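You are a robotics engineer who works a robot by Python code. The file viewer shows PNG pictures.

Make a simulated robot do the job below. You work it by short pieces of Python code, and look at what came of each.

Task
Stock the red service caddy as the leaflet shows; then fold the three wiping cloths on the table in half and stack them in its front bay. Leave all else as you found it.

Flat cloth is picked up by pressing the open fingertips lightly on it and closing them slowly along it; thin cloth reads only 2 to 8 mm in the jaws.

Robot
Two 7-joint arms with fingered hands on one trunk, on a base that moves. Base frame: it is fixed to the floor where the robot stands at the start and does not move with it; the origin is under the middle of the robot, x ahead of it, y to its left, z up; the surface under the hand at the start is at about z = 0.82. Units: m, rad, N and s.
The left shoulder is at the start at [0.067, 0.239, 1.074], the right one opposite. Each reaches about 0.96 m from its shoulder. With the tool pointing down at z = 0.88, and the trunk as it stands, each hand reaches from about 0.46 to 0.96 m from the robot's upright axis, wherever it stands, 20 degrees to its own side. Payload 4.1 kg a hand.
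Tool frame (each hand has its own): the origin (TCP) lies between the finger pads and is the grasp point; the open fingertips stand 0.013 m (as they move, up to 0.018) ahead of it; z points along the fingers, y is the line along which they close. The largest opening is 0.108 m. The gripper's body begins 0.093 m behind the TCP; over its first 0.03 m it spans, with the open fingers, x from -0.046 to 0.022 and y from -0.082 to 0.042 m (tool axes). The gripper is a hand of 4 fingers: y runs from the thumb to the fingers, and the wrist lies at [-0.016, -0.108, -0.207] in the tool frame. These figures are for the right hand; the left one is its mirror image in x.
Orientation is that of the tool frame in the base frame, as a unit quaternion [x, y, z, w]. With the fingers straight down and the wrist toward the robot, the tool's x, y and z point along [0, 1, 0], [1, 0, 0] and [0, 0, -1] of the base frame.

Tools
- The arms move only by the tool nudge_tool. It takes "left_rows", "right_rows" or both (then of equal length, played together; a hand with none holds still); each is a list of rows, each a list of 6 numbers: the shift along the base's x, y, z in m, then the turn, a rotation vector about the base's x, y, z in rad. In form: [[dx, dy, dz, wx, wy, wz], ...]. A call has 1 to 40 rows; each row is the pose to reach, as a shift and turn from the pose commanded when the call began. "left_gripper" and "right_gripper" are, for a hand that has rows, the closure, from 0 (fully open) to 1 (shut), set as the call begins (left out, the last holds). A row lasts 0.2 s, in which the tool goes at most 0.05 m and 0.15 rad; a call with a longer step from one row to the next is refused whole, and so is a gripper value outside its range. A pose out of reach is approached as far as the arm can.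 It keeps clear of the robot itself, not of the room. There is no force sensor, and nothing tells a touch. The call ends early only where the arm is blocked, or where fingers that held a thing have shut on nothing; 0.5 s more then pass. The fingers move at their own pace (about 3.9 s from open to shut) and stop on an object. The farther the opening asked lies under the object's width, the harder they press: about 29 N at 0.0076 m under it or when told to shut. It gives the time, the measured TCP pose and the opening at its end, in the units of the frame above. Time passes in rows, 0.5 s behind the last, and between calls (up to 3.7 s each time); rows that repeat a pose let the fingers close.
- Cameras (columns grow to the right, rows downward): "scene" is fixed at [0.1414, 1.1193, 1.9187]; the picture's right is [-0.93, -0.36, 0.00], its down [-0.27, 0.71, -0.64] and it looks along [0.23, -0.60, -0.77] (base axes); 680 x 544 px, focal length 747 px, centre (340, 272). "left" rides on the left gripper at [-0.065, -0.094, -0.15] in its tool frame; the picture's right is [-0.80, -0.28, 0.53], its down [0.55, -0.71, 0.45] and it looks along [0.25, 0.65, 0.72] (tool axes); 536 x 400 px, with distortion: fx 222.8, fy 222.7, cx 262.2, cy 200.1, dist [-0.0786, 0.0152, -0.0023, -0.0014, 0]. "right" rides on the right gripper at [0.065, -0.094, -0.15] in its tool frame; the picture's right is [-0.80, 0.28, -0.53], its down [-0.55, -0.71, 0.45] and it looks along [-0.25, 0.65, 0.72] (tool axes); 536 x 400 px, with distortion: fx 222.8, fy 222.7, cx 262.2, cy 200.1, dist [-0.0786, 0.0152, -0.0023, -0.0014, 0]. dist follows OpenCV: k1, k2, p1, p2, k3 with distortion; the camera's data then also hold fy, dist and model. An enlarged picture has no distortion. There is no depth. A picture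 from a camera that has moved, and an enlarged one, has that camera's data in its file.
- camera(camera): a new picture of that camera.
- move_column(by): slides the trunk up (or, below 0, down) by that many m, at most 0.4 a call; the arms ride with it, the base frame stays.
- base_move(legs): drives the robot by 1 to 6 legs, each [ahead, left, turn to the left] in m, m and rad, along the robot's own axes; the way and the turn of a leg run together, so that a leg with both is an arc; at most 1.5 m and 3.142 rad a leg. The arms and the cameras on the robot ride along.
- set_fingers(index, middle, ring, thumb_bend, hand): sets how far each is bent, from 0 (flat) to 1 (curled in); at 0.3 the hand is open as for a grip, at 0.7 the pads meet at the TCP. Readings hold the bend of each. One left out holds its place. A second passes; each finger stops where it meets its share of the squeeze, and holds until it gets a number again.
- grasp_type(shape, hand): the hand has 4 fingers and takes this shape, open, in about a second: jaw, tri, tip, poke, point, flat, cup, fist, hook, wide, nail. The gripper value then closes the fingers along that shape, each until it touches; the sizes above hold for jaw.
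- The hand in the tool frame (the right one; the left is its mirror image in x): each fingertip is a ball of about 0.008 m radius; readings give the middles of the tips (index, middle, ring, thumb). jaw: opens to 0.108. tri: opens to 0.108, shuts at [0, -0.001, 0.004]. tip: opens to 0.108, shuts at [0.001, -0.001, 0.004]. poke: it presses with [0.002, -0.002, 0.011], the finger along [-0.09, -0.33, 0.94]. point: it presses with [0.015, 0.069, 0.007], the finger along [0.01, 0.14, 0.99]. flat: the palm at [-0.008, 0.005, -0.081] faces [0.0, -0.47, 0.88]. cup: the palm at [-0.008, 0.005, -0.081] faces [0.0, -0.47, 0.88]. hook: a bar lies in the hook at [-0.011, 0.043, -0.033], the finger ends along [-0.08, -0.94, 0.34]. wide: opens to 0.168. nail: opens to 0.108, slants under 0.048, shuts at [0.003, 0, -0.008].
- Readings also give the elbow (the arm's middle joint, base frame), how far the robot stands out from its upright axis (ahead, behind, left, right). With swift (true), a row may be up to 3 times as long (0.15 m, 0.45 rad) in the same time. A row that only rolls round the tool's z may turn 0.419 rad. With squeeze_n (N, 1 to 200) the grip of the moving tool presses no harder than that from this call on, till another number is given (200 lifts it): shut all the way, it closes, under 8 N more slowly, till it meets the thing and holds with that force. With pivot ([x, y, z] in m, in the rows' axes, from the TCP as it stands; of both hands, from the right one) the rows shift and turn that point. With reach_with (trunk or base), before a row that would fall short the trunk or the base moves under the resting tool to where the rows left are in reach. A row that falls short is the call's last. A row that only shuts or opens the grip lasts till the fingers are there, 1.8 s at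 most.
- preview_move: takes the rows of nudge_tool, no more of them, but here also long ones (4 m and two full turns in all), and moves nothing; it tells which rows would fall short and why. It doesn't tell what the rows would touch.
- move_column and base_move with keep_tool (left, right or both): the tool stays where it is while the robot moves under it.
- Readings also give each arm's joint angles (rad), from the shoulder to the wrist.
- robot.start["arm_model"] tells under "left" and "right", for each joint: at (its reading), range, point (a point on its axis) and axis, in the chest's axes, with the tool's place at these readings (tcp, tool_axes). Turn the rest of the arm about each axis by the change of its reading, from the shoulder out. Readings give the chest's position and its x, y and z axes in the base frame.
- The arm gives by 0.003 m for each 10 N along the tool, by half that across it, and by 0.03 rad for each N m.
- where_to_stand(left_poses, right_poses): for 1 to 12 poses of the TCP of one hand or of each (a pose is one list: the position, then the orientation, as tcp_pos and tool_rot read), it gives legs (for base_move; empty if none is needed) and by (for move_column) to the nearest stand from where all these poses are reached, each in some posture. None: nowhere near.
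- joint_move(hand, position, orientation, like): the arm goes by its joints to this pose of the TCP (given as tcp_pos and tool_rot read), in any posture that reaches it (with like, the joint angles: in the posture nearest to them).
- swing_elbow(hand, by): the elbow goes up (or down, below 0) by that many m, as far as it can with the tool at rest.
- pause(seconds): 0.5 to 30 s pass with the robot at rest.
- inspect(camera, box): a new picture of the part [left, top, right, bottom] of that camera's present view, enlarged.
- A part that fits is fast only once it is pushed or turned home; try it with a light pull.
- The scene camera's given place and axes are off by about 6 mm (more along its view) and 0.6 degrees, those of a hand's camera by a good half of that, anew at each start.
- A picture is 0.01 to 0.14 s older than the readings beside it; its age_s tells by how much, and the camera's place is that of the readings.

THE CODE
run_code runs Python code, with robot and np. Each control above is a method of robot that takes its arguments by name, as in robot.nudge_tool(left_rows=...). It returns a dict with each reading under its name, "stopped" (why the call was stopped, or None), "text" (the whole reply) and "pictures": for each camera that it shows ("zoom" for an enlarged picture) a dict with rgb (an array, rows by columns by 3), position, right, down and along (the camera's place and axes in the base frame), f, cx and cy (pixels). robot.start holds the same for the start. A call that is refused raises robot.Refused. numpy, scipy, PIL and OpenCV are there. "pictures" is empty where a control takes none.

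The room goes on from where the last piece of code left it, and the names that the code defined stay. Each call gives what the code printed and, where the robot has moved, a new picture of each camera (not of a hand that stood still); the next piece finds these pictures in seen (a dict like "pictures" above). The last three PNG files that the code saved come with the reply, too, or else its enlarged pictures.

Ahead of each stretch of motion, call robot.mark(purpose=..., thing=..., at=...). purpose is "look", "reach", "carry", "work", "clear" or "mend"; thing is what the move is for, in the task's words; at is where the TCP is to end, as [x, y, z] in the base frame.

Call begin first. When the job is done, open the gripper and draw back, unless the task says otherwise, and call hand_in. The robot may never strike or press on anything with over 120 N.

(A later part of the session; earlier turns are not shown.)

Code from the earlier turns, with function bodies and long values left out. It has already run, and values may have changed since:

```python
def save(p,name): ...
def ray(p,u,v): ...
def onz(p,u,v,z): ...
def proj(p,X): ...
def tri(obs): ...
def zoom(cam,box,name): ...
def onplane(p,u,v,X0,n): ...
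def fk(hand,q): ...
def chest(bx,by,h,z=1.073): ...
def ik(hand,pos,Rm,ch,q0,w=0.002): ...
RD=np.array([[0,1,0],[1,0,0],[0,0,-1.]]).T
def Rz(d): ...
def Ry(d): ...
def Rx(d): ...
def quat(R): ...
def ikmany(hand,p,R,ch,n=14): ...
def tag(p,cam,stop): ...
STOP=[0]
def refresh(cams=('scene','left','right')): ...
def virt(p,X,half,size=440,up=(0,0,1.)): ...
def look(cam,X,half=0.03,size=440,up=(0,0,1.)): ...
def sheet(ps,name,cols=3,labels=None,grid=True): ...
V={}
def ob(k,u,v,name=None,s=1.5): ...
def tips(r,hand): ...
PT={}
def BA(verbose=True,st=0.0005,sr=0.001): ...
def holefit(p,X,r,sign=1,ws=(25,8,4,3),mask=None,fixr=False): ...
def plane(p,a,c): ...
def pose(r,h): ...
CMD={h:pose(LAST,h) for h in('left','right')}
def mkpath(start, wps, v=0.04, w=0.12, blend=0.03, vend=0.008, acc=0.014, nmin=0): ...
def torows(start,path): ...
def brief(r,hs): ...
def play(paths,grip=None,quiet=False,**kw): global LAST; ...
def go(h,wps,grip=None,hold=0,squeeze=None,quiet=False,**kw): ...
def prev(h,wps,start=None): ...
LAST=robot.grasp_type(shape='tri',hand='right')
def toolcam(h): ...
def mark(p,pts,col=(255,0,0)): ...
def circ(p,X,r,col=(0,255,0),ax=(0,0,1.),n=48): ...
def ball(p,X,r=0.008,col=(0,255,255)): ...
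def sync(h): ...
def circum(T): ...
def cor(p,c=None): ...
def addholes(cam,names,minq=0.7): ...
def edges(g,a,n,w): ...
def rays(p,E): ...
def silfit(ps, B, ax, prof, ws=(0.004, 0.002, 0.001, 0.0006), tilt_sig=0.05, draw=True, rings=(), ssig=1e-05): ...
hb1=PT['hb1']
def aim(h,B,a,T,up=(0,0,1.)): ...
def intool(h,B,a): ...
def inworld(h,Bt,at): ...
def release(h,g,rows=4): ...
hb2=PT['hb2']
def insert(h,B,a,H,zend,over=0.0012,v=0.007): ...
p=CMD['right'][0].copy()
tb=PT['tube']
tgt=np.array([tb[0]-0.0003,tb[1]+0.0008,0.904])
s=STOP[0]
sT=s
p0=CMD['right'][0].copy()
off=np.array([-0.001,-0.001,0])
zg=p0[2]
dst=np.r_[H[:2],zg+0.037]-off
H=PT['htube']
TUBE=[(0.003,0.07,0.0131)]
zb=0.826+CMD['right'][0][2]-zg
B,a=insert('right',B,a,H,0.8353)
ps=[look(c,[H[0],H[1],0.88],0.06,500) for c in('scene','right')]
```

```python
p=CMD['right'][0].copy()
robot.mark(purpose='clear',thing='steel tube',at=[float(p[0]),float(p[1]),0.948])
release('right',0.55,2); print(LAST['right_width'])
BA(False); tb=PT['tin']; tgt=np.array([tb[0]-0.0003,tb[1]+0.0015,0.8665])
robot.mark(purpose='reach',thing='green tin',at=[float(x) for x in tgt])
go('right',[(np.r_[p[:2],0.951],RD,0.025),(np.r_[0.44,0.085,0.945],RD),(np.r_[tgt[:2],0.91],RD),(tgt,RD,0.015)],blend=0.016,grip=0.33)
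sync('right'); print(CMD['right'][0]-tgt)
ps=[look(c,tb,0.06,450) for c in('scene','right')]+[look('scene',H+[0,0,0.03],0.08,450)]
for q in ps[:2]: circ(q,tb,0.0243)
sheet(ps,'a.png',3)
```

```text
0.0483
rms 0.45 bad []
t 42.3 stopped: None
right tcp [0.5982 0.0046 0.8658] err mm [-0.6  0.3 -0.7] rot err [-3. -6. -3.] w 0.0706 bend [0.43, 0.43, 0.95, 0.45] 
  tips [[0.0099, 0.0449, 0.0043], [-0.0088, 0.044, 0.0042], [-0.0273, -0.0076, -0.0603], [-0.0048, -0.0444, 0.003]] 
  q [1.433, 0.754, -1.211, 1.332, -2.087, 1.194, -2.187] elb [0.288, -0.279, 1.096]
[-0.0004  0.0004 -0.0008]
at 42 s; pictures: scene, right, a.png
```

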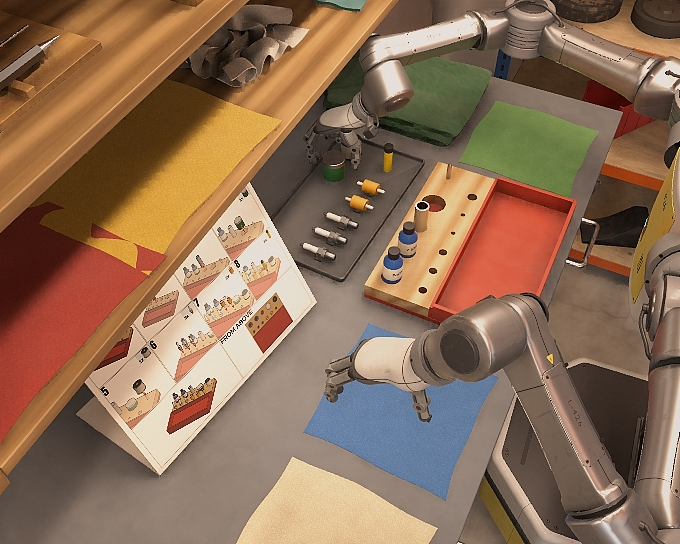

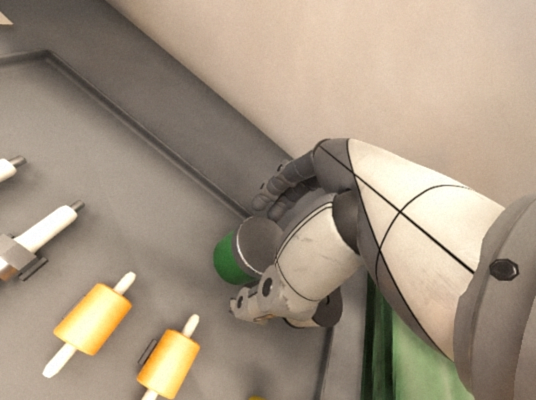

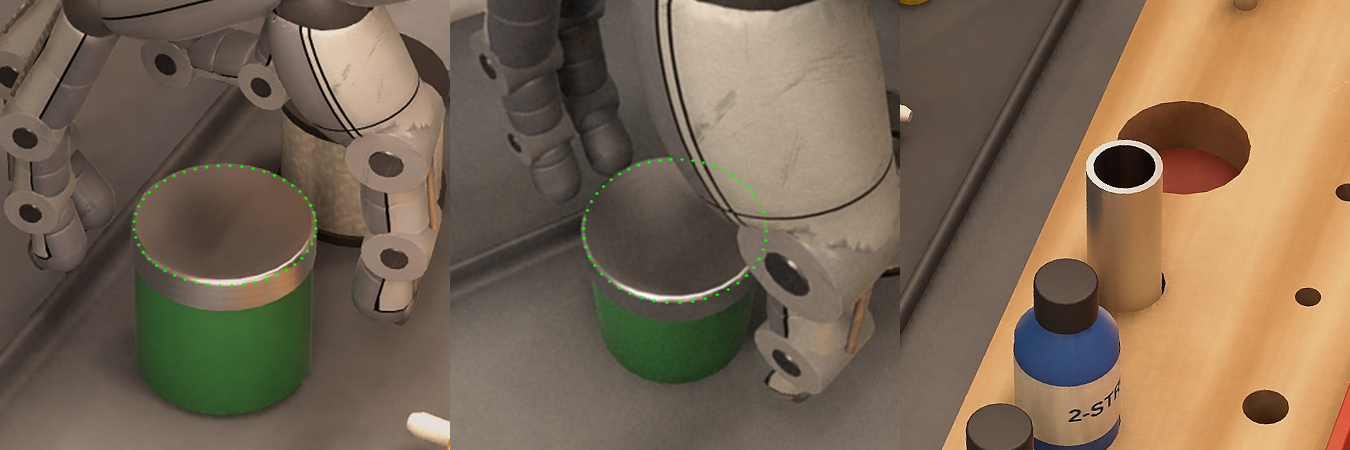

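```python
s=STOP[0]; sN=s
for n in('f1','f2'): V[(s,'right',n)]=look('right',(PT[n+'t']+PT.get(n+'b',PT[n+'t']-[0.064,-0.0075,0]))/2,0.0525,400)
sheet([V[k] for k in V if k[0]==s],'b.png',2)
go('right',[(CMD['right'][0],CMD['right'][1])],grip=1.0,squeeze=18,hold=1)
p0=CMD['right'][0].copy(); H=PT['htin']; off=np.array([0.0,-0.001,0]); zg=p0[2]
dst=np.r_[H[:2],zg+0.037]-off
robot.mark(purpose='carry',thing='green tin',at=[float(dst[0]),float(dst[1]),float(zg+0.009)])
go('right',[(np.r_[p0[:2],zg+0.049],RD,0.02),(np.r_[dst[:2],zg+0.049],RD),(dst,RD)],blend=0.016)
sync('right')
addholes('right',['hp3','hf1','hf2','hy']); BA(False); H=PT['htin']
TIN=[(0.003,0.038,0.0238)]
zb=0.826+CMD['right'][0][2]-zg
B,a,ps=silfit([look(c,[H[0],H[1],0.885],0.055,500) for c in('scene','right')],np.r_[H[:2],zb],[0,0,1],TIN,rings=[(0.0395,0.0243,'near'),(0.0475,0.024,'far')],ssig=0.001,tilt_sig=0.02)
for q in ps: circ(q,H,0.025,(0,255,255))
print((B-H)*1000); sheet(ps,'a.png',2)
```

```text
t 44.6 stopped: None
right tcp [0.5982 0.0048 0.8659] err mm [-0.2  0.1  0.2] rot err [ 1. -0. -1.] w 0.0403 bend [0.57, 0.55, 0.99, 0.55] 
  tips [[0.0089, 0.0243, 0.0035], [-0.0091, 0.0275, 0.0041], [-0.0269, -0.0069, -0.0669], [-0.0027, -0.0306, 0.0039]] 
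  q [1.433, 0.754, -1.211, 1.332, -2.089, 1.194, -2.187] elb [0.288, -0.279, 1.096]
t 47.3 stopped: None
right tcp [0.3655 0.04   0.903 ] err mm [-0.3 -0.8  0.3] rot err [0. 6. 7.] w 0.0392 bend [0.57, 0.55, 1.0, 0.55] 
  tips [[0.0106, 0.0255, 0.0043], [-0.0091, 0.0275, 0.0041], [-0.0274, -0.004, -0.0709], [-0.0027, -0.0306, 0.0039]] 
  q [1.503, 0.869, -1.18, 2.114, -2.073, 1.583, -1.606] elb [0.271, -0.31, 1.136]
right hp3 [-0.4 -0.1  0. ] 16.3 1.0 used
right hf1 [-0.4 -0.2  0. ] 9.4 1.0 used
right hf2 [-0.3 -0.1  0. ] 9.4 1.0 used
right hy [-0.3  0.1  0. ] 20.4 1.0 used
rms 0.44 bad []
fit B [0.3648 0.0377 0.8635] axis [-0.0134  0.011   0.9998] dr mm 0.29 [('scene', 111, 180), ('right', 107, 141)]
[-0.9997 -2.0322  5.8876]
at 47 s; pictures: scene, right, b.png, a.png
```

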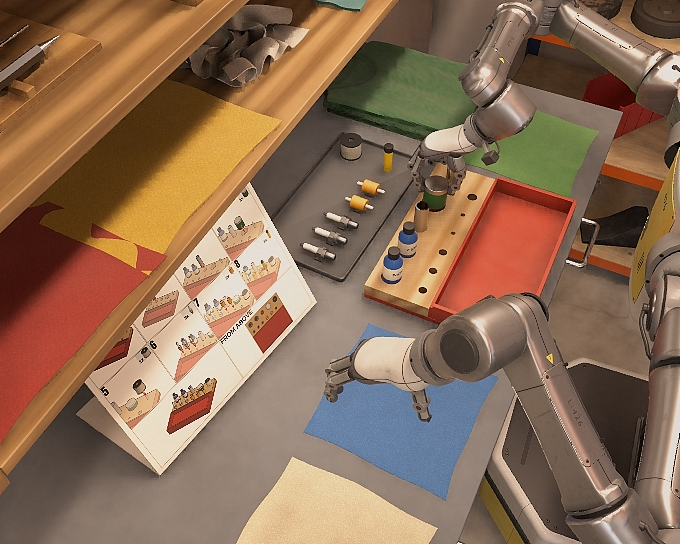

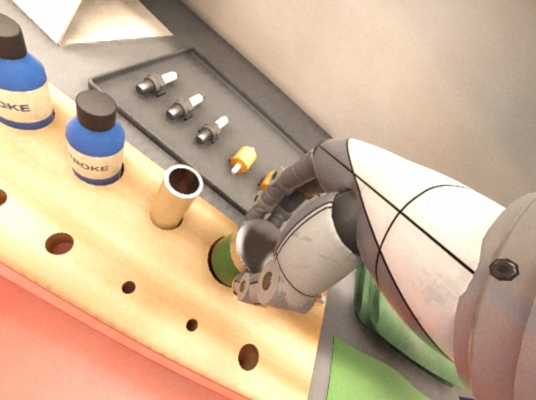

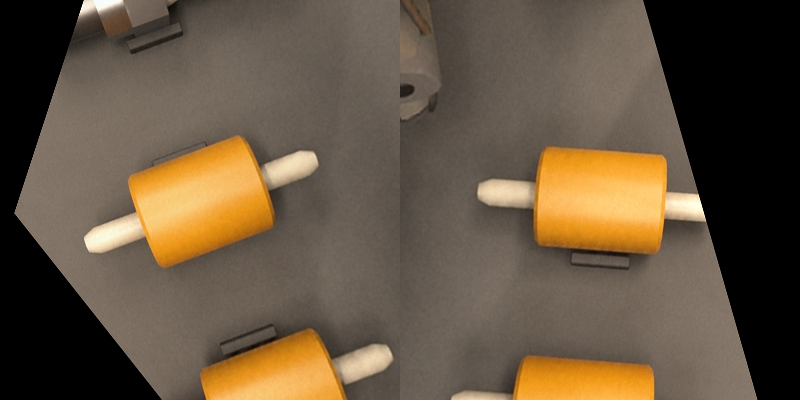

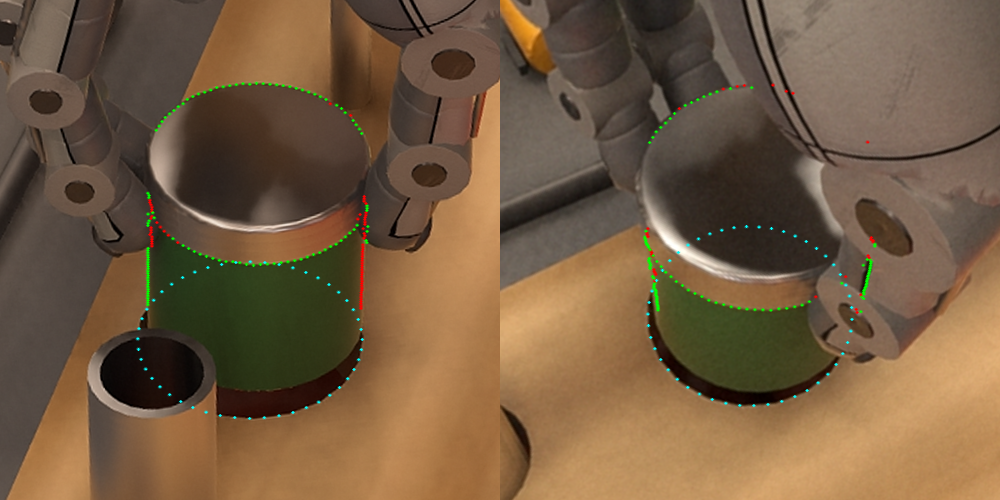

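```python
B,a,ps=silfit(ps,B,[0,0,1],[(0.002,0.036,0.0235)],rings=[(0.0395,0.0246,'near'),(0.0475,0.0243,'far'),(0.0005,0.0232,'near')],ssig=0.001,tilt_sig=0.02,ws=(0.0015,0.001,0.0006))
for q in ps: circ(q,H,0.025,(0,255,255))
print((B-H)*1000); sheet(ps,'a.png',2)
```

```text
fit B [0.3648 0.039  0.863 ] axis [-0.0056 -0.0237  0.9997] dr mm 0.34 [('scene', 118, 210), ('right', 118, 178)]
[-1.0751 -0.7353  5.3558]
at 47 s; pictures: a.png
```

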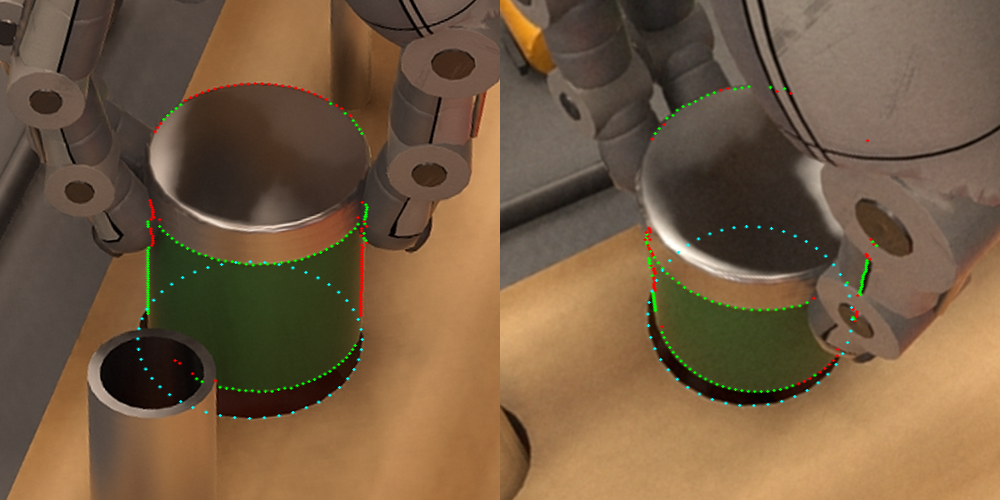

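```python
ps=[look(c,[H[0],H[1],0.872],0.036,700) for c in('scene','right')]
sheet(ps,'b.png',2)
B,a,ps=silfit(ps,B,[0,0,1],[(0.002,0.022,0.0236)],rings=[(0.0005,0.0232,'near')],ssig=0.002,tilt_sig=0.01,ws=(0.001,0.0006))
for q in ps: circ(q,H,0.025,(0,255,255))
print((B-H)*1000); sheet(ps,'a.png',2)
```

```text
fit B [0.3645 0.0393 0.8635] axis [-0.0005 -0.0063  1.    ] dr mm 0.3 [('scene', 57, 87), ('right', 67, 84)]
[-1.3833 -0.4458  5.8514]
at 47 s; pictures: b.png, a.png
```

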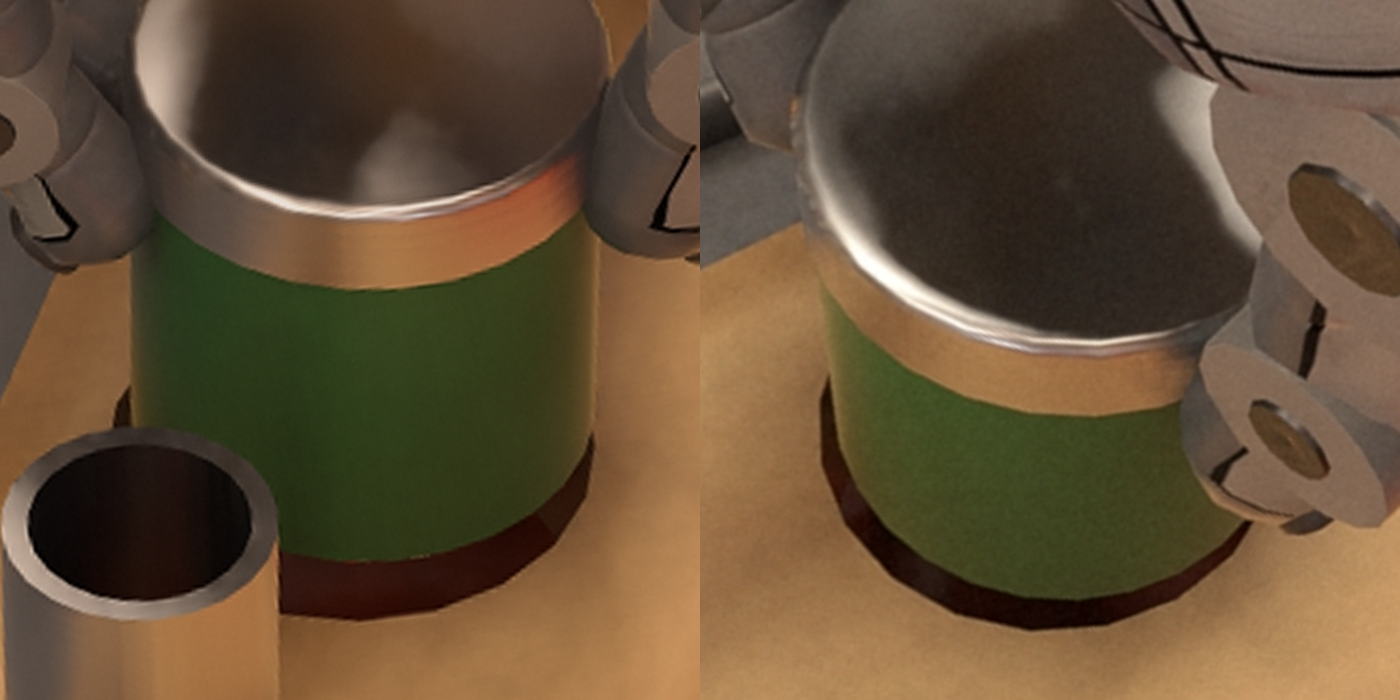

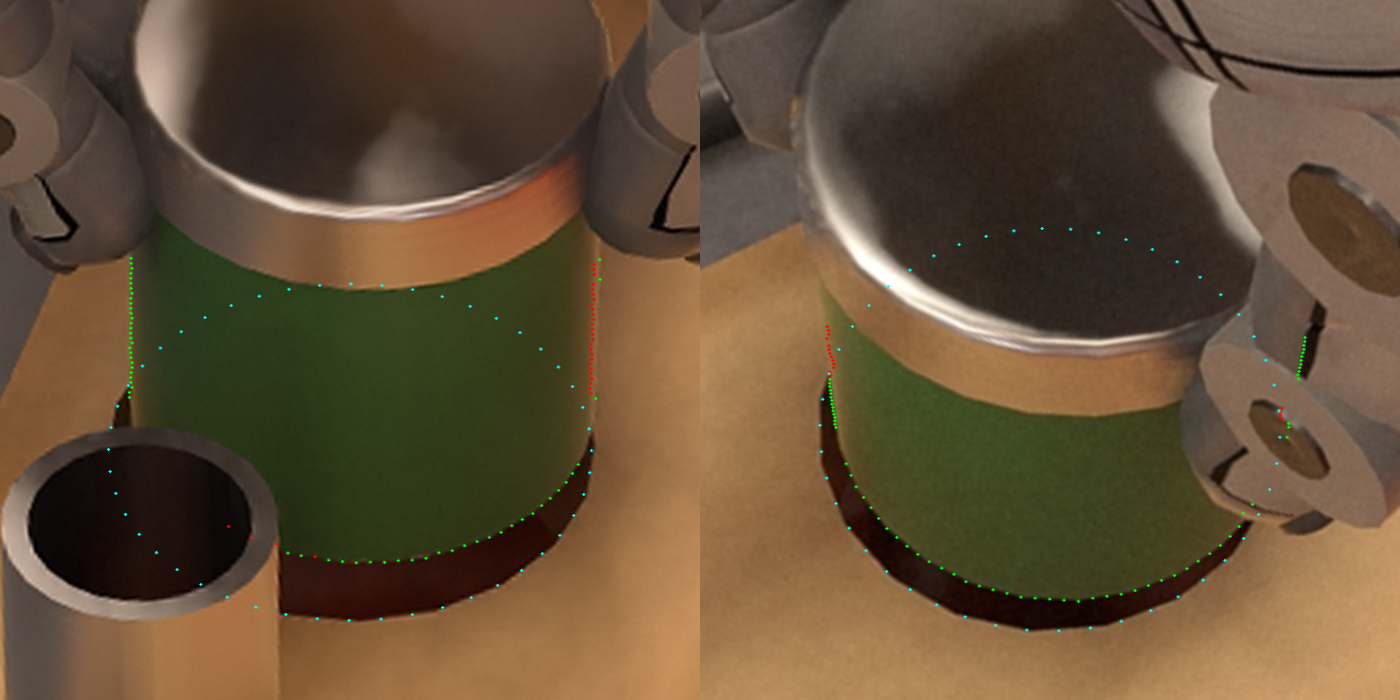

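```python
def insert(h,B,a,H,zend,over=0.0015,v=0.007):
    Bt,at=intool(h,B,a); T=np.r_[H[:2],H[2]+over]
    p1,R=aim(h,B,a,T)
    play({h:mkpath(CMD[h],[(p1,R)],v=0.006,w=0.03)},quiet=True); refresh((h,)); B,a=inworld(h,Bt,at); e=B-T; print('at rim',e*1000,a)
    p1=p1-e-[0,0,0.001]; p2=p1+[0,0,zend-H[2]-over+0.001]
    play({h:[(p1,R)]+mkpath((p1,R),[(p1-[0,0,0.003],R,0.003),(p2,R)],v=v,blend=0.001)}); refresh(); B,a=inworld(h,Bt,at); print('predicted',(B-H)*1000,a); return B,a
B=np.r_[H[:2]+[-0.0013,-0.0006],0.8633]; a=np.array([-0.003,-0.014,1]); a/=np.linalg.norm(a)
B,a=insert('right',B,a,H,0.835)
ps=[look(c,[H[0],H[1],0.87],0.055,500) for c in('scene','right')]
for q in ps: circ(q,H,0.025,(0,255,255)); circ(q,B+0.0395*a,0.0246,(255,0,255))
sheet(ps,'a.png',2)
ob((sN,'right','f1'),316,161,'f1t',2); ob((sN,'right','f1'),86,242,'f1b',2); ob((sN,'right','f2'),78,192,'f2t',2)
```

```text
at rim [0.2757 0.6332 0.498 ] [-0.0042 -0.0044  1.    ]
t 49.7 stopped: None
right tcp [0.3673 0.0408 0.8746] err mm [0.7 0.3 0.4] rot err [ 5. -5.  1.] w 0.0394 bend [0.57, 0.56, 1.0, 0.55] 
  tips [[0.0106, 0.0255, 0.0043], [-0.0088, 0.0267, 0.0039], [-0.0274, -0.004, -0.0709], [-0.0027, -0.0306, 0.0039]] 
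  q [1.466, 0.846, -1.218, 2.112, -2.135, 1.569, -1.588] elb [0.275, -0.306, 1.12]
predicted [  0.7776  -0.0787 -22.9319] [-0.0043 -0.005   1.    ]
at 50 s; pictures: scene, right, a.png
```

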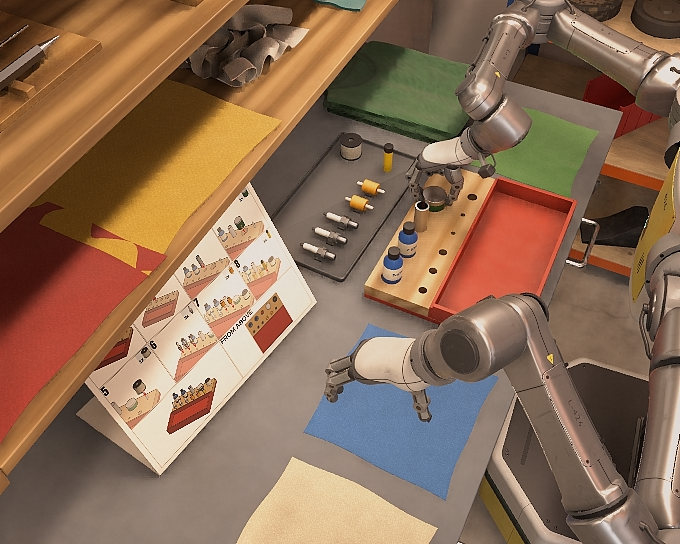

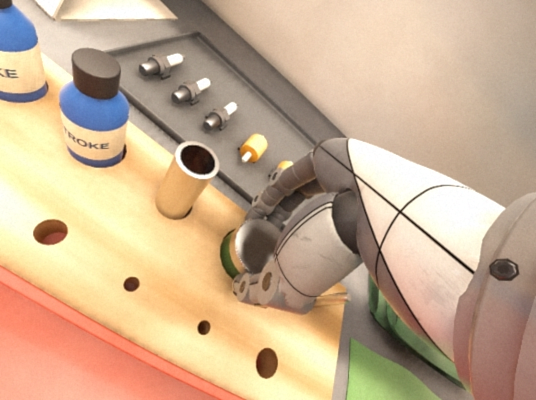

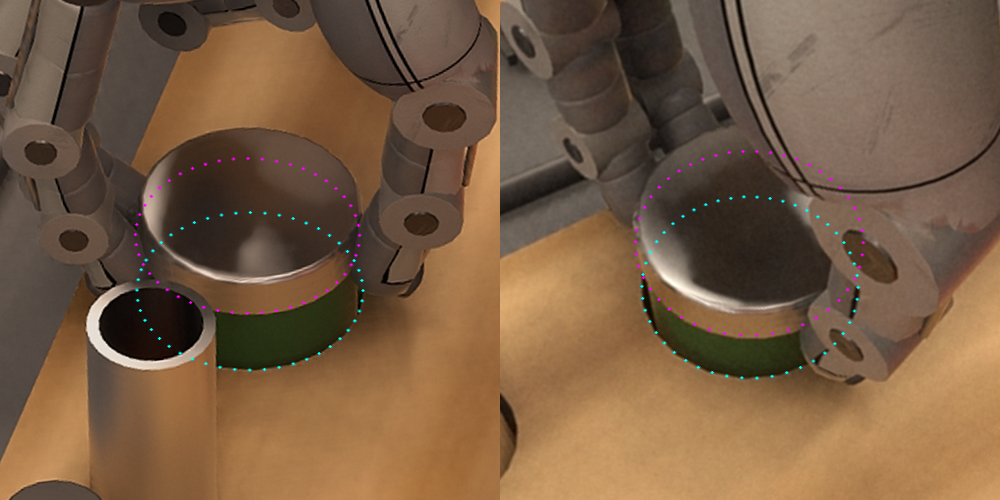

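```python
p=CMD['right'][0].copy()
robot.mark(purpose='clear',thing='green tin',at=[float(p[0]),float(p[1]),0.92])
release('right',0.33,2); print(LAST['right_width'])
BA(False); tb=PT['spool']; tgt=np.array([tb[0]+0.0005,tb[1]+0.0012,0.855]); print(tb)
robot.mark(purpose='reach',thing='spool',at=[float(x) for x in tgt])
go('right',[(np.r_[p[:2],0.925],RD,0.025),(np.r_[tgt[:2],0.928],RD),(tgt,RD,0.018)],blend=0.02,grip=0.33)
sync('right'); print(CMD['right'][0]-tgt)
print('peg base',onz(cor(V[(1,'right','pegt')]),197,317,0.8577))
s=STOP[0]; V[(s,'scene','peg')]=look('scene',[0.3597,-0.0415,0.878],0.035,450)
ps=[look(c,tb,0.06,450) for c in('scene','right')]+[V[(s,'scene','peg')]]
for q in ps[:2]: circ(q,tb,0.0234)
sheet(ps,'a.png',3); sP=s
```

```text
0.0736
rms 0.45 bad []
[ 0.5905 -0.0773  0.864 ]
t 54.7 stopped: None
right tcp [ 0.5909 -0.0754  0.8554] err mm [-0.1  0.7  0.4] rot err [ 1. -1. -3.] w 0.0738 bend [0.43, 0.43, 0.95, 0.43] 
  tips [[0.0101, 0.0439, 0.0045], [-0.0099, 0.044, 0.0041], [-0.0273, -0.0081, -0.0602], [-0.006, -0.0446, 0.003]] 
  q [1.356, 0.916, -1.197, 1.407, -2.049, 1.122, -2.269] elb [0.257, -0.34, 1.092]
[0.0001 0.0006 0.0002]
peg base [ 0.3597 -0.0442  0.8577]
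at 55 s; pictures: scene, right, a.png
```

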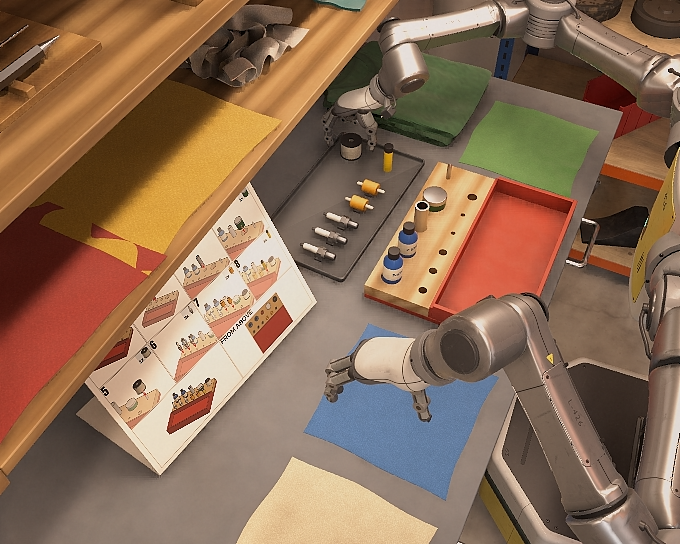

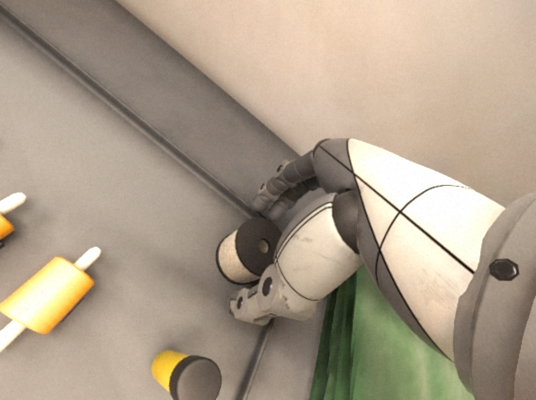

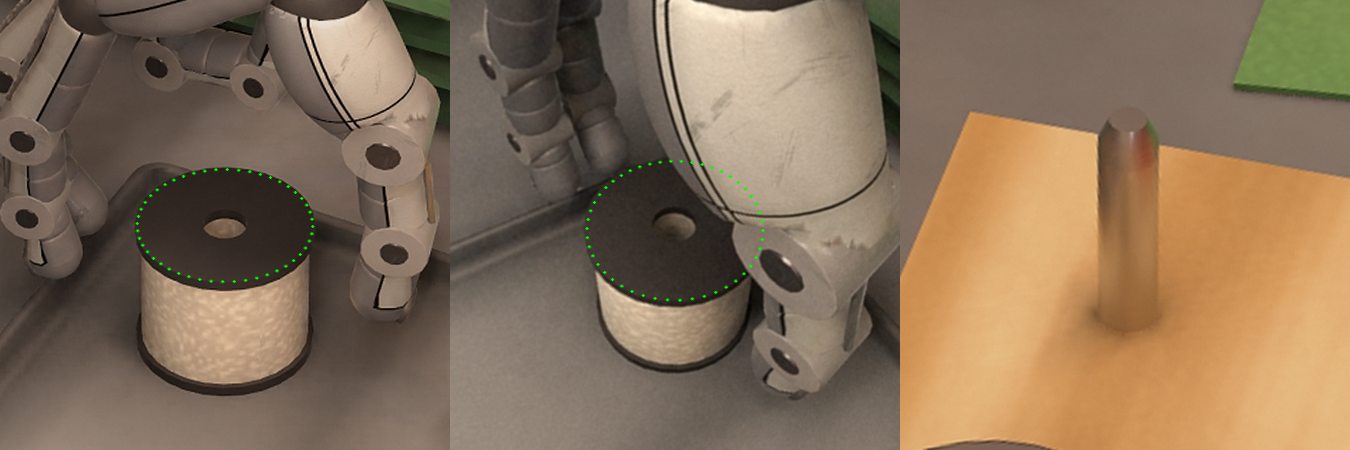

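```python
pb=onz(cor(V[(sP,'scene','peg')]),228,312,0.8577); print(pb)
PEG=np.array([0.3597,(pb[1]-0.0442)/2,0.8577]); 
for z in(0.896,0.898,0.90): print(onz(cor(V[(sP,'scene','peg')]),227,119.5,z))
V[(sP,'right','yel')]=look('right',PT['yel']-[0,0,0.0],0.035,400); V[(sP,'right','f2')]=look('right',(PT['f2t']+PT['f2b'])/2,0.0525,400); sheet([V[(sP,'right','yel')],V[(sP,'right','f2')]],'b.png',2)
go('right',[(CMD['right'][0],CMD['right'][1])],grip=1.0,squeeze=15,hold=1)
p0=CMD['right'][0].copy(); off=np.array([-0.001,-0.0018,0]); zg=p0[2]
dst=np.r_[PEG[:2],zg+0.078]-off
robot.mark(purpose='carry',thing='spool',at=[float(dst[0]),float(dst[1]),float(zg+0.032)])
go('right',[(np.r_[p0[:2],zg+0.088],RD,0.03),(np.r_[dst[:2],zg+0.088],RD),(dst,RD)],blend=0.022)
sync('right')
addholes('right',['hf1','hf2','hy']); BA(False)
SP=[(0.004,0.033,0.0222)]
zb=0.826+CMD['right'][0][2]-zg
B,a,ps=silfit([look(c,[PEG[0],PEG[1],0.905],0.055,600) for c in('scene','right')],np.r_[PEG[:2],zb],[0,0,1],SP,rings=[(0.0,0.0234,'near'),(0.038,0.0234,'far'),(0.0355,0.0234,'near')],ssig=0.001,tilt_sig=0.02)
for q in ps: circ(q,PEG,0.0047,(0,255,255),n=16); circ(q,B+0.038*a,0.0057,(255,0,255),n=16)
print((B-PEG)*1000); sheet(ps,'a.png',2)
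```

```text
[ 0.3596 -0.0437  0.8577]
[ 0.3601 -0.0457  0.896 ]
[ 0.3597 -0.0434  0.898 ]
[ 0.3592 -0.0412  0.9   ]
t 57.2 stopped: None
right tcp [ 0.5908 -0.0754  0.8554] err mm [-0.3  0.   0.2] rot err [-0.  1. -1.] w 0.0381 bend [0.57, 0.56, 1.0, 0.55] 
  tips [[0.0101, 0.0251, 0.0045], [-0.0082, 0.026, 0.0038], [-0.027, -0.0064, -0.0669], [-0.0028, -0.03, 0.0022]] 
  q [1.356, 0.916, -1.197, 1.407, -2.049, 1.122, -2.269] elb [0.257, -0.34, 1.092]
t 59.9 stopped: None
right tcp [ 0.3608 -0.0422  0.9335] err mm [ 0.1 -0.   0.3] rot err [-1.  1. -3.] w 0.0381 bend [0.57, 0.56, 1.0, 0.55] 
  tips [[0.0101, 0.0251, 0.0045], [-0.0098, 0.0261, 0.004], [-0.0277, -0.0041, -0.0708], [-0.0031, -0.0308, 0.0034]] 
  q [1.48, 1.133, -1.127, 2.197, -1.977, 1.503, -1.738] elb [0.212, -0.389, 1.159]
right hf1 [-0.1  0.2  0. ] 9.4 1.0 used
right hf2 [-0.1  0.2  0. ] 9.4 1.0 used
right hy [-0.1  0.5  0. ] 20.4 1.0 used
rms 0.45 bad []
fit B [ 0.3589 -0.0438  0.9048] axis [-0.0018  0.0167  0.9999] dr mm 0.27 [('scene', 116, 191), ('right', 110, 162)]
[-0.7538  0.167  47.1176]
at 60 s; pictures: scene, right, b.png, a.png
```

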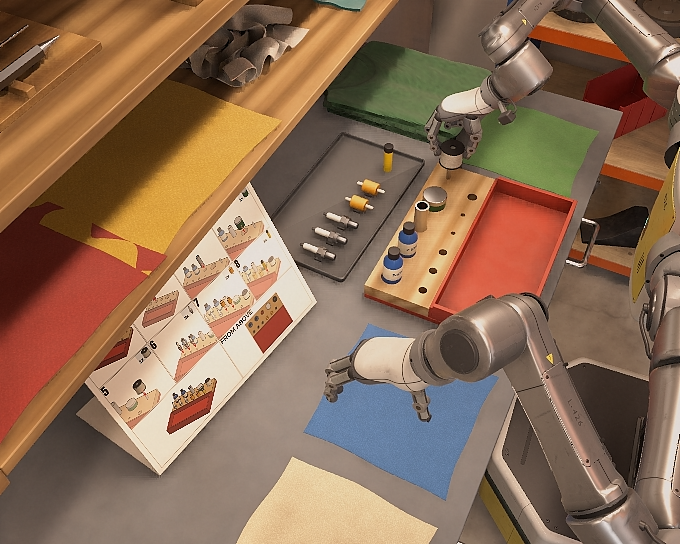

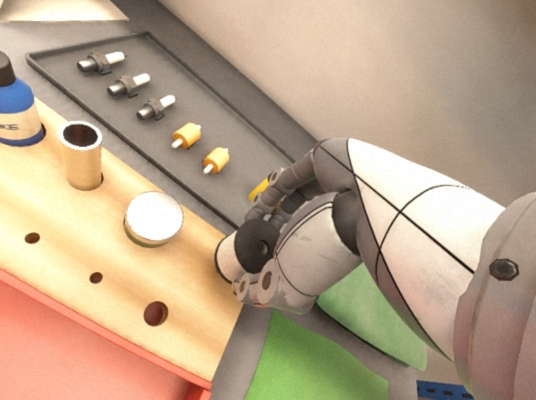

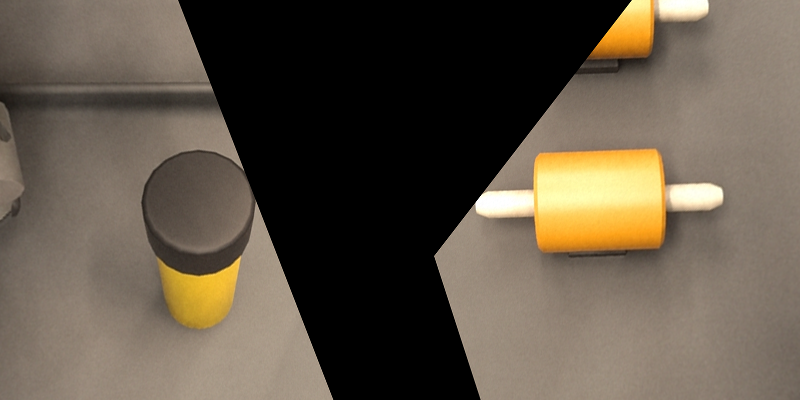

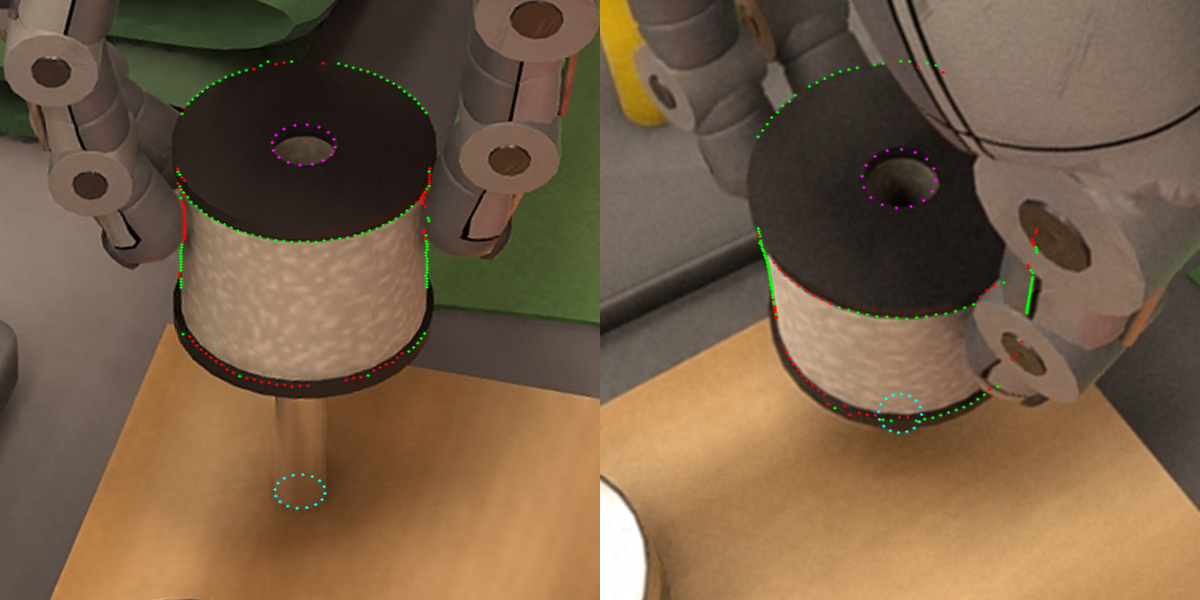

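```python
B,a,ps=silfit(ps,np.r_[B[:2],0.9027],[0,0,1],[(0.005,0.03,0.0224)],rings=[(0.0,0.0235,'near'),(0.04,0.0235,'far'),(0.0375,0.0235,'near')],ssig=0.001,tilt_sig=0.01,ws=(0.001,0.0006))
print((B-PEG)*1000)
assert np.linalg.norm((B-PEG)[:2])<0.002 and a[2]>0.9995
B[2]=0.8245+CMD['right'][0][2]-zg
B,a=insert('right',B,a,np.r_[PEG[:2],0.898],0.8578,v=0.01)
ps=[look(c,[PEG[0],PEG[1],0.88],0.055,500) for c in('scene','right')]
for q in ps: circ(q,B+0.04*a,0.0235,(255,0,255))
sheet(ps,'a.png',2)
ob((sP,'right','yel'),198,201.5); ob((sP,'right','f2'),322,195,'f2t',2); ob((sP,'right','f2'),77,205,'f2b',2)
```

```text
fit B [ 0.359  -0.0438  0.9022] axis [0.0005 0.0003 1.    ] dr mm 0.39 [('scene', 135, 181), ('right', 137, 154)]
[-0.7423  0.1828 44.5193]
at rim [-0.4259 -0.2732  0.0812] [0.0021 0.0002 1.    ]
t 63.3 stopped: None
right tcp [ 0.3623 -0.0419  0.8883] err mm [ 0.3  0.2 -0.1] rot err [-2.  1. -0.] w 0.0387 bend [0.57, 0.57, 1.0, 0.55] 
  tips [[0.0097, 0.0255, 0.0039], [-0.0087, 0.0257, 0.0039], [-0.0277, -0.0041, -0.0708], [-0.0031, -0.0308, 0.0034]] 
  q [1.407, 1.103, -1.173, 2.211, -2.084, 1.471, -1.7] elb [0.218, -0.388, 1.133]
predicted [  0.9455   0.4797 -40.4154] [0.0013 0.0006 1.    ]
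at 63 s; pictures: scene, right, a.png
```

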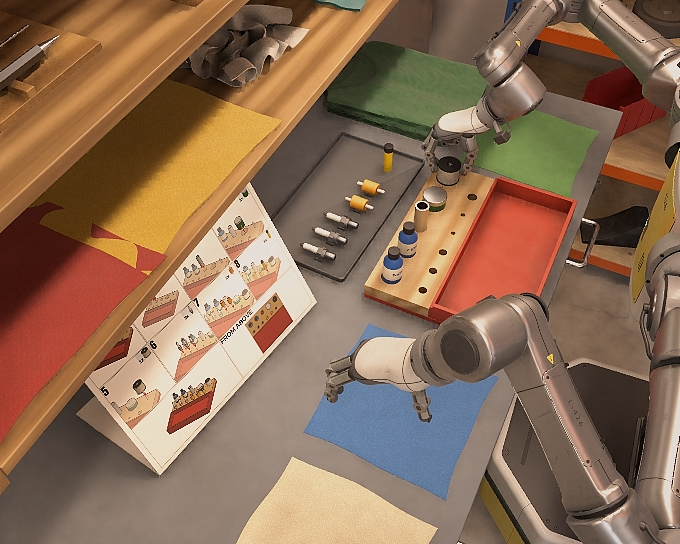

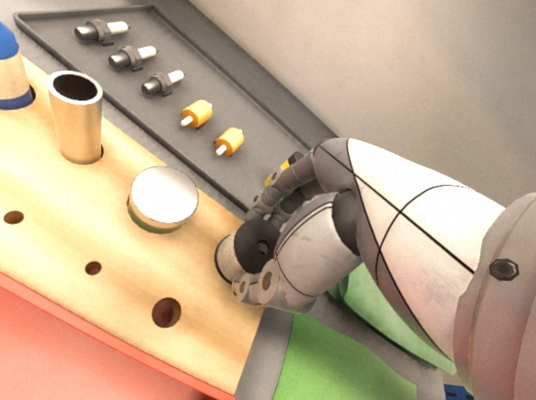

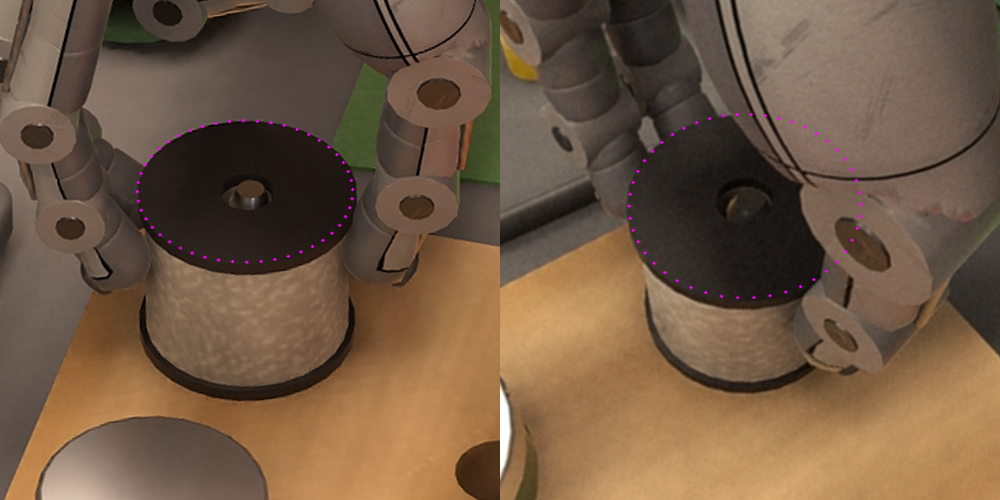

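```python
BA(False)
for n in ('p1t','p1b','p2t','p2b','p3t','p3b','f1t','f1b','f2t','f2b','yel','hp1','hp2','hp3','hf1','hf2','hy'): print(n,PT[n])
print(LAST['chest position'],LAST['robot x, y, heading'],LAST['right_joint angles'])
def Rpick(al,yaw=-6.7): return Rz(yaw)@Ry(al)@Rz(90)@RD
def Rins(al,psi): return Rz(psi)@Ry(al-90)@Rz(90)@RD
for st in [(-0.1586,0.0994,0,1.073),(-0.08,0.2,0,1.073),(-0.08,0.2,0,1.2)]:
    ch=chest(*st); print(st)
    for nm,p,R in [('p1',(0.535,0.230,0.84),Rpick(35)),('f2',(0.507,0.023,0.84),Rpick(35)),('hp1',(0.317,0.265,0.875),Rins(35,35)),('hf2',(0.3016,0.05,0.878),Rins(35,35))]:
        o=ikmany('right',p,R,ch,16); print(' ',nm,len(o))
        for q,pts in sorted(o,key=lambda t:(np.sign(t[0][5]),t[1][3][2]))[::2]: print('     ',q.round(2),pts[3].round(2))
```

```text
rms 0.45 bad []
p1t [0.5819 0.2246 0.8363]
p1b [0.5039 0.2338 0.837 ]
p2t [0.5763 0.1769 0.8364]
p2b [0.4988 0.1862 0.8365]
p3t [0.5709 0.1294 0.8365]
p3b [0.4936 0.1386 0.8362]
f1t [0.5453 0.0728 0.8375]
f1b [0.4816 0.0802 0.837 ]
f2t [0.5395 0.0191 0.837 ]
f2b [0.4754 0.0262 0.8377]
yel [ 0.497  -0.0568  0.8914]
hp1 [0.3173 0.2648 0.8581]
hp2 [0.3135 0.213  0.858 ]
hp3 [0.3096 0.1612 0.8579]
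hf1 [0.3055 0.1053 0.8578]
hf2 [0.3014 0.0494 0.8575]
hy [ 0.2972 -0.0076  0.8573]
[-0.1563, 0.1011, 1.0732] [-0.1585, 0.0994, 0.001] [1.407, 1.103, -1.173, 2.211, -2.084, 1.471, -1.7]
(-0.1586, 0.0994, 0, 1.073)
  p1 0
  f2 11
      [ 1.13  0.28 -0.22  0.92  1.46 -1.96 -0.53] [ 0.29 -0.16  0.95]
      [ 1.71  0.35 -2.37  0.55 -2.83 -1.55 -1.14] [ 0.32 -0.12  1.13]
      [ 1.19  0.27 -0.09  0.41 -1.97  1.93  2.13] [ 0.3  -0.16  0.98]
      [ 1.55  0.51 -2.2   0.66  0.07  1.48  1.88] [ 0.31 -0.19  1.09]
      [1.73 0.01 2.54 0.92 1.54 1.87 1.4 ] [ 0.3  -0.04  1.1 ]
      [ 1.65  0.46 -2.54  0.74  0.39  1.47  1.75] [ 0.31 -0.17  1.12]
  hp1 12
      [ 0.8   0.36 -1.01  2.29  0.65 -1.06 -0.76] [ 0.22 -0.21  0.84]
      [ 1.9   0.55 -2.12  2.03 -0.78 -0.45  1.46] [ 0.29 -0.16  1.22]
      [ 0.68  0.2  -0.59  1.99 -2.2   1.21  1.82] [ 0.19 -0.17  0.8 ]
      [ 0.83  0.35 -0.75  1.99 -2.14  1.03  1.98] [ 0.23 -0.21  0.85]
      [ 1.79  0.6  -1.67  2.12 -2.83  0.42 -2.75] [ 0.3  -0.19  1.2 ]
      [ 2.12  0.44 -2.01  2.23  2.83  0.62 -1.89] [ 0.26 -0.1   1.29]
  hf2 7
      [ 1.33  1.27 -1.77  2.32 -0.67 -0.02  0.77] [ 0.16 -0.44  1.12]
      [ 0.39  0.57 -0.22  2.21 -1.75  1.29  1.55] [ 0.09 -0.33  0.79]
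      [ 0.63  1.02 -0.69  2.22 -1.59  0.73  1.62] [ 0.12 -0.43  0.93]
      [ 1.69  1.22 -1.85  2.3  -2.37  0.    2.77] [ 0.19 -0.4   1.2 ]
(-0.08, 0.2, 0, 1.073)
  p1 10
      [ 1.18  0.4  -0.75  1.2   1.88 -1.54 -0.32] [ 0.37 -0.09  0.97]
      [ 1.08  0.16 -0.23  0.74 -1.83  1.84  2.43] [ 0.36 -0.02  0.92]
      [ 1.17  0.33 -0.76  0.75 -1.31  1.62  2.43] [ 0.37 -0.06  0.96]
      [ 1.36  0.48 -1.44  0.83 -0.66  1.36  2.29] [ 0.39 -0.09  1.03]
      [ 1.7   0.46 -2.27  1.01  0.2   1.18  1.91] [ 0.39 -0.06  1.14]
  f2 9
      [ 1.1   0.87 -0.88  1.4   2.18 -1.55 -0.51] [ 0.32 -0.25  1.01]
      [ 1.82  0.02  2.54  0.99 -1.64 -1.92 -1.76] [0.38 0.07 1.14]
      [ 1.89  0.61 -2.54  1.13 -2.78 -1.35 -1.39] [ 0.37 -0.1   1.22]
      [ 1.34  0.92 -1.62  1.11 -0.51  1.4   2.07] [ 0.33 -0.24  1.07]
      [1.87 0.03 2.54 1.43 1.34 1.88 0.96] [0.37 0.08 1.16]
  hp1 6
      [ 1.53  0.87 -1.97  2.48 -0.37 -0.58  0.59] [ 0.35 -0.21  1.12]
      [ 0.62  0.53 -0.63  2.35 -2.11  1.13  2.03] [ 0.24 -0.19  0.82]
      [ 1.21  0.86 -1.21  2.4  -2.34  0.65  2.69] [ 0.33 -0.24  1.04]
  hf2 6
      [ 0.07  0.63  0.12  2.38 -1.53  1.44  1.4 ] [ 0.05 -0.27  0.77]
      [ 0.07  1.12 -0.19  2.38 -1.36  0.88  1.3 ] [ 0.04 -0.38  0.9 ]
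      [ 0.6   1.63 -1.14  2.48 -0.71  0.23  0.6 ] [ 0.08 -0.41  1.1 ]
(-0.08, 0.2, 0, 1.2)
  p1 8
      [ 0.99 -0.18  0.27  0.88  0.69 -1.98 -0.76] [0.31 0.08 1.01]
      [ 1.36  0.37 -1.48  0.89  2.48 -1.2  -0.78] [ 0.39 -0.05  1.14]
      [ 1.61  0.17 -2.33  0.64 -2.83 -1.26 -1.17] [0.39 0.03 1.19]
      [ 1.17  0.3  -1.3   0.54 -0.86  1.4   2.12] [ 0.37 -0.05  1.07]
  f2 12
      [ 0.74  0.39 -0.19  1.26  1.45 -1.98 -0.6 ] [ 0.29 -0.14  0.97]
      [ 1.06  0.78 -1.11  1.23  2.19 -1.41 -0.76] [ 0.32 -0.23  1.1 ]
      [ 1.38  0.77 -1.72  1.13  2.7  -1.23 -1.04] [ 0.36 -0.19  1.19]
      [ 1.63  0.52 -2.47  0.95 -2.83 -1.29 -1.45] [ 0.39 -0.1   1.24]
      [ 1.63  0.52 -2.47  0.95 -2.83 -1.29 -1.45] [ 0.39 -0.1   1.24]
      [1.62 0.   2.54 1.26 1.48 1.78 0.96] [0.38 0.06 1.19]
  hp1 5
      [-0.01  0.15 -0.7   2.46  0.64 -1.35 -1.55] [ 0.01 -0.08  0.82]
      [ 1.48  0.65 -2.24  2.2  -0.88 -0.67  1.04] [ 0.38 -0.15  1.2 ]
      [ 0.43  0.61 -0.84  2.19 -2.18  0.8   1.77] [ 0.17 -0.23  0.92]
  hf2 6
      [ 1.42  1.32 -2.23  2.24 -2.07 -0.35  1.94] [ 0.23 -0.35  1.26]
      [-0.01  1.14 -0.55  2.21 -1.33  0.62  0.87] [ 0.01 -0.38  1.02]
      [ 0.29  1.37 -1.06  2.26 -0.93  0.26  0.51] [ 0.07 -0.4   1.11]
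at 63 s; pictures: none, as the robot has not moved
```

```python
for st in [(-0.12,-0.1,0,1.15),(-0.12,-0.3,0,1.15)]:
    ch=chest(*st); print(st)
    for nm,p,R in [('p1',(0.535,0.230,0.84),Rpick(35)),('f2',(0.507,0.023,0.84),Rpick(35)),('hp1',(0.317,0.265,0.875),Rins(35,10)),('hf2',(0.3016,0.05,0.878),Rins(35,10))]:
        o=ikmany('left',p,R,ch,14); print(' ',nm,len(o))
        for q,pts in sorted(o,key=lambda t:(np.sign(t[0][5]),t[1][3][2]))[::2]: print('     ',q.round(2),pts[3].round(2))
p=CMD['right'][0]
sh=np.array([-0.06,-0.1,-0.1])
prev('right',[(np.r_[p[:2],0.96],RD),(np.array([0.5,0.15,0.96])+sh,Rpick(20)),(np.array([0.535,0.23,0.84])+sh,Rpick(35))])
r=robot.preview_move(right_rows=[[0,0,0.05,0,0,0]]); print({k:v for k,v in r.items() if k not in('pictures',)})
```

```text
(-0.12, -0.1, 0, 1.15)
  p1 11
      [ 1.16 -0.15  0.99  0.67 -1.56 -1.85  0.98] [0.3  0.04 1.  ]
      [ 1.4   0.65 -1.67  1.15  1.47 -1.98  1.99] [0.34 0.25 1.14]
      [ 1.4   0.65 -1.67  1.15  1.47 -1.98  1.99] [0.34 0.25 1.14]
      [ 1.74  0.41 -2.51  1.09  2.16 -1.5   1.86] [0.35 0.14 1.22]
      [ 1.38  0.6  -1.53  0.69 -1.95  1.98 -1.61] [0.34 0.24 1.13]
      [ 1.38  0.6  -1.53  0.69 -1.95  1.98 -1.61] [0.34 0.24 1.13]
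  f2 7
      [ 1.56  0.29 -1.79  1.05  1.81 -1.98  2.24] [0.35 0.1  1.15]
      [ 1.56  0.29 -1.79  1.05  1.81 -1.98  2.24] [0.35 0.1  1.15]
      [ 1.7   0.16 -2.49  0.61 -0.86  1.79 -1.44] [0.35 0.06 1.18]
      [ 1.82 -0.27  2.54  0.87  0.36  1.58 -1.89] [ 0.3  -0.07  1.18]
  hp1 6
      [-0.21 -0.03 -0.25  2.39 -0.96 -1.48  1.95] [-0.1   0.12  0.77]
      [-0.21 -0.37 -0.06  2.39 -1.   -1.19  1.69] [-0.08 -0.    0.79]
      [ 1.57  0.89 -2.23  2.45 -2.42  1.98  1.02] [0.3  0.32 1.21]
  hf2 3
      [-0.03 -0.07 -0.89  2.14 -1.33 -1.98  2.25] [-0.04  0.09  0.77]
      [-0.1  -0.13 -0.84  2.13 -1.38 -1.87  2.22] [-0.06  0.07  0.77]
(-0.12, -0.3, 0, 1.15)
  p1 9
      [ 1.05  0.29  0.51  0.49 -0.98 -1.79  0.92] [ 0.31 -0.    1.01]
      [ 1.16  0.2   1.18  0.46 -1.65 -1.62  0.89] [ 0.33 -0.03  1.03]
      [ 0.94  0.42  0.36  0.89  2.29  1.98 -2.54] [0.29 0.05 0.99]
      [ 1.5   0.69 -2.54  0.48 -1.14  1.52 -1.95] [0.33 0.07 1.16]
      [ 1.59  0.38  2.54  0.7   0.09  1.25 -2.21] [ 0.35 -0.02  1.17]
  f2 12
      [ 1.   -0.16  0.66  0.87 -1.33 -1.98  0.9 ] [ 0.28 -0.16  0.96]
      [ 1.   -0.16  0.66  0.87 -1.33 -1.98  0.9 ] [ 0.28 -0.16  0.96]
      [ 1.41  0.72 -1.68  1.33  1.53 -1.98  2.11] [0.33 0.07 1.15]
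      [ 1.62  0.6  -2.22  0.87 -1.31  1.71 -1.48] [0.35 0.02 1.2 ]
      [ 1.81 -0.05  2.54  1.13  0.24  1.23 -2.1 ] [ 0.33 -0.2   1.2 ]
      [ 1.71  0.51 -2.54  0.89 -1.03  1.57 -1.53] [ 0.35 -0.02  1.22]
  hp1 7
      [-0.06  0.03  0.46  2.31 -0.38 -1.27  1.55] [-0.04 -0.03  0.77]
      [ 2.93  2.17  2.35  2.26 -0.23 -1.45 -2.81] [-0.05  0.31  1.17]
      [ 1.67  0.33  2.47  2.38 -0.02 -1.31 -0.82] [ 0.35 -0.04  1.2 ]
      [ 1.31 -0.15  2.47  2.33 -2.8   1.2   2.69] [ 0.31 -0.17  1.01]
  hf2 7
      [-0.25 -0.05 -0.31  2.42 -1.02 -1.49  1.95] [-0.11 -0.09  0.77]
      [-0.28 -0.37 -0.15  2.41 -1.05 -1.2   1.73] [-0.11 -0.2   0.8 ]
      [-0.28 -0.37 -0.15  2.41 -1.05 -1.2   1.73] [-0.11 -0.2   0.8 ]
      [ 1.6   0.76 -2.28  2.47 -2.32  1.98  1.18] [0.33 0.08 1.21]
9 right hand would fall short: row 5, 6, 7, 8, 9 (row 5: joint 7 at its end (1 is at the shoulder); short by 0.011 m and 0.105 rad; another posture of the arm reaches the last pose; with reach_with the robot looks for a place from which the rows are in reach)
right fingertips at the last pose, as now bent (base frame): [[0.468, 0.156, 0.742], [0.483, 0.156, 0.731], [0.538, 0.119, 0.781], [0.472, 0.099, 0.735]]
{'stopped': None, 'text': 'every row is in reach\nright fingertips at the last pose, as now bent (base frame): [[0.387, -0.032, 0.934], [0.388, -0.051, 0.934], [0.358, -0.07, 1.009], [0.331, -0.045, 0.935]]', 'every row is in reach': '', 'right fingertips at the last pose, as now bent (base frame)': [[0.387, -0.032, 0.934], [0.388, -0.051, 0.934], [0.358, -0.07, 1.009], [0.331, -0.045, 0.935]]}
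at 63 s; pictures: scene
```

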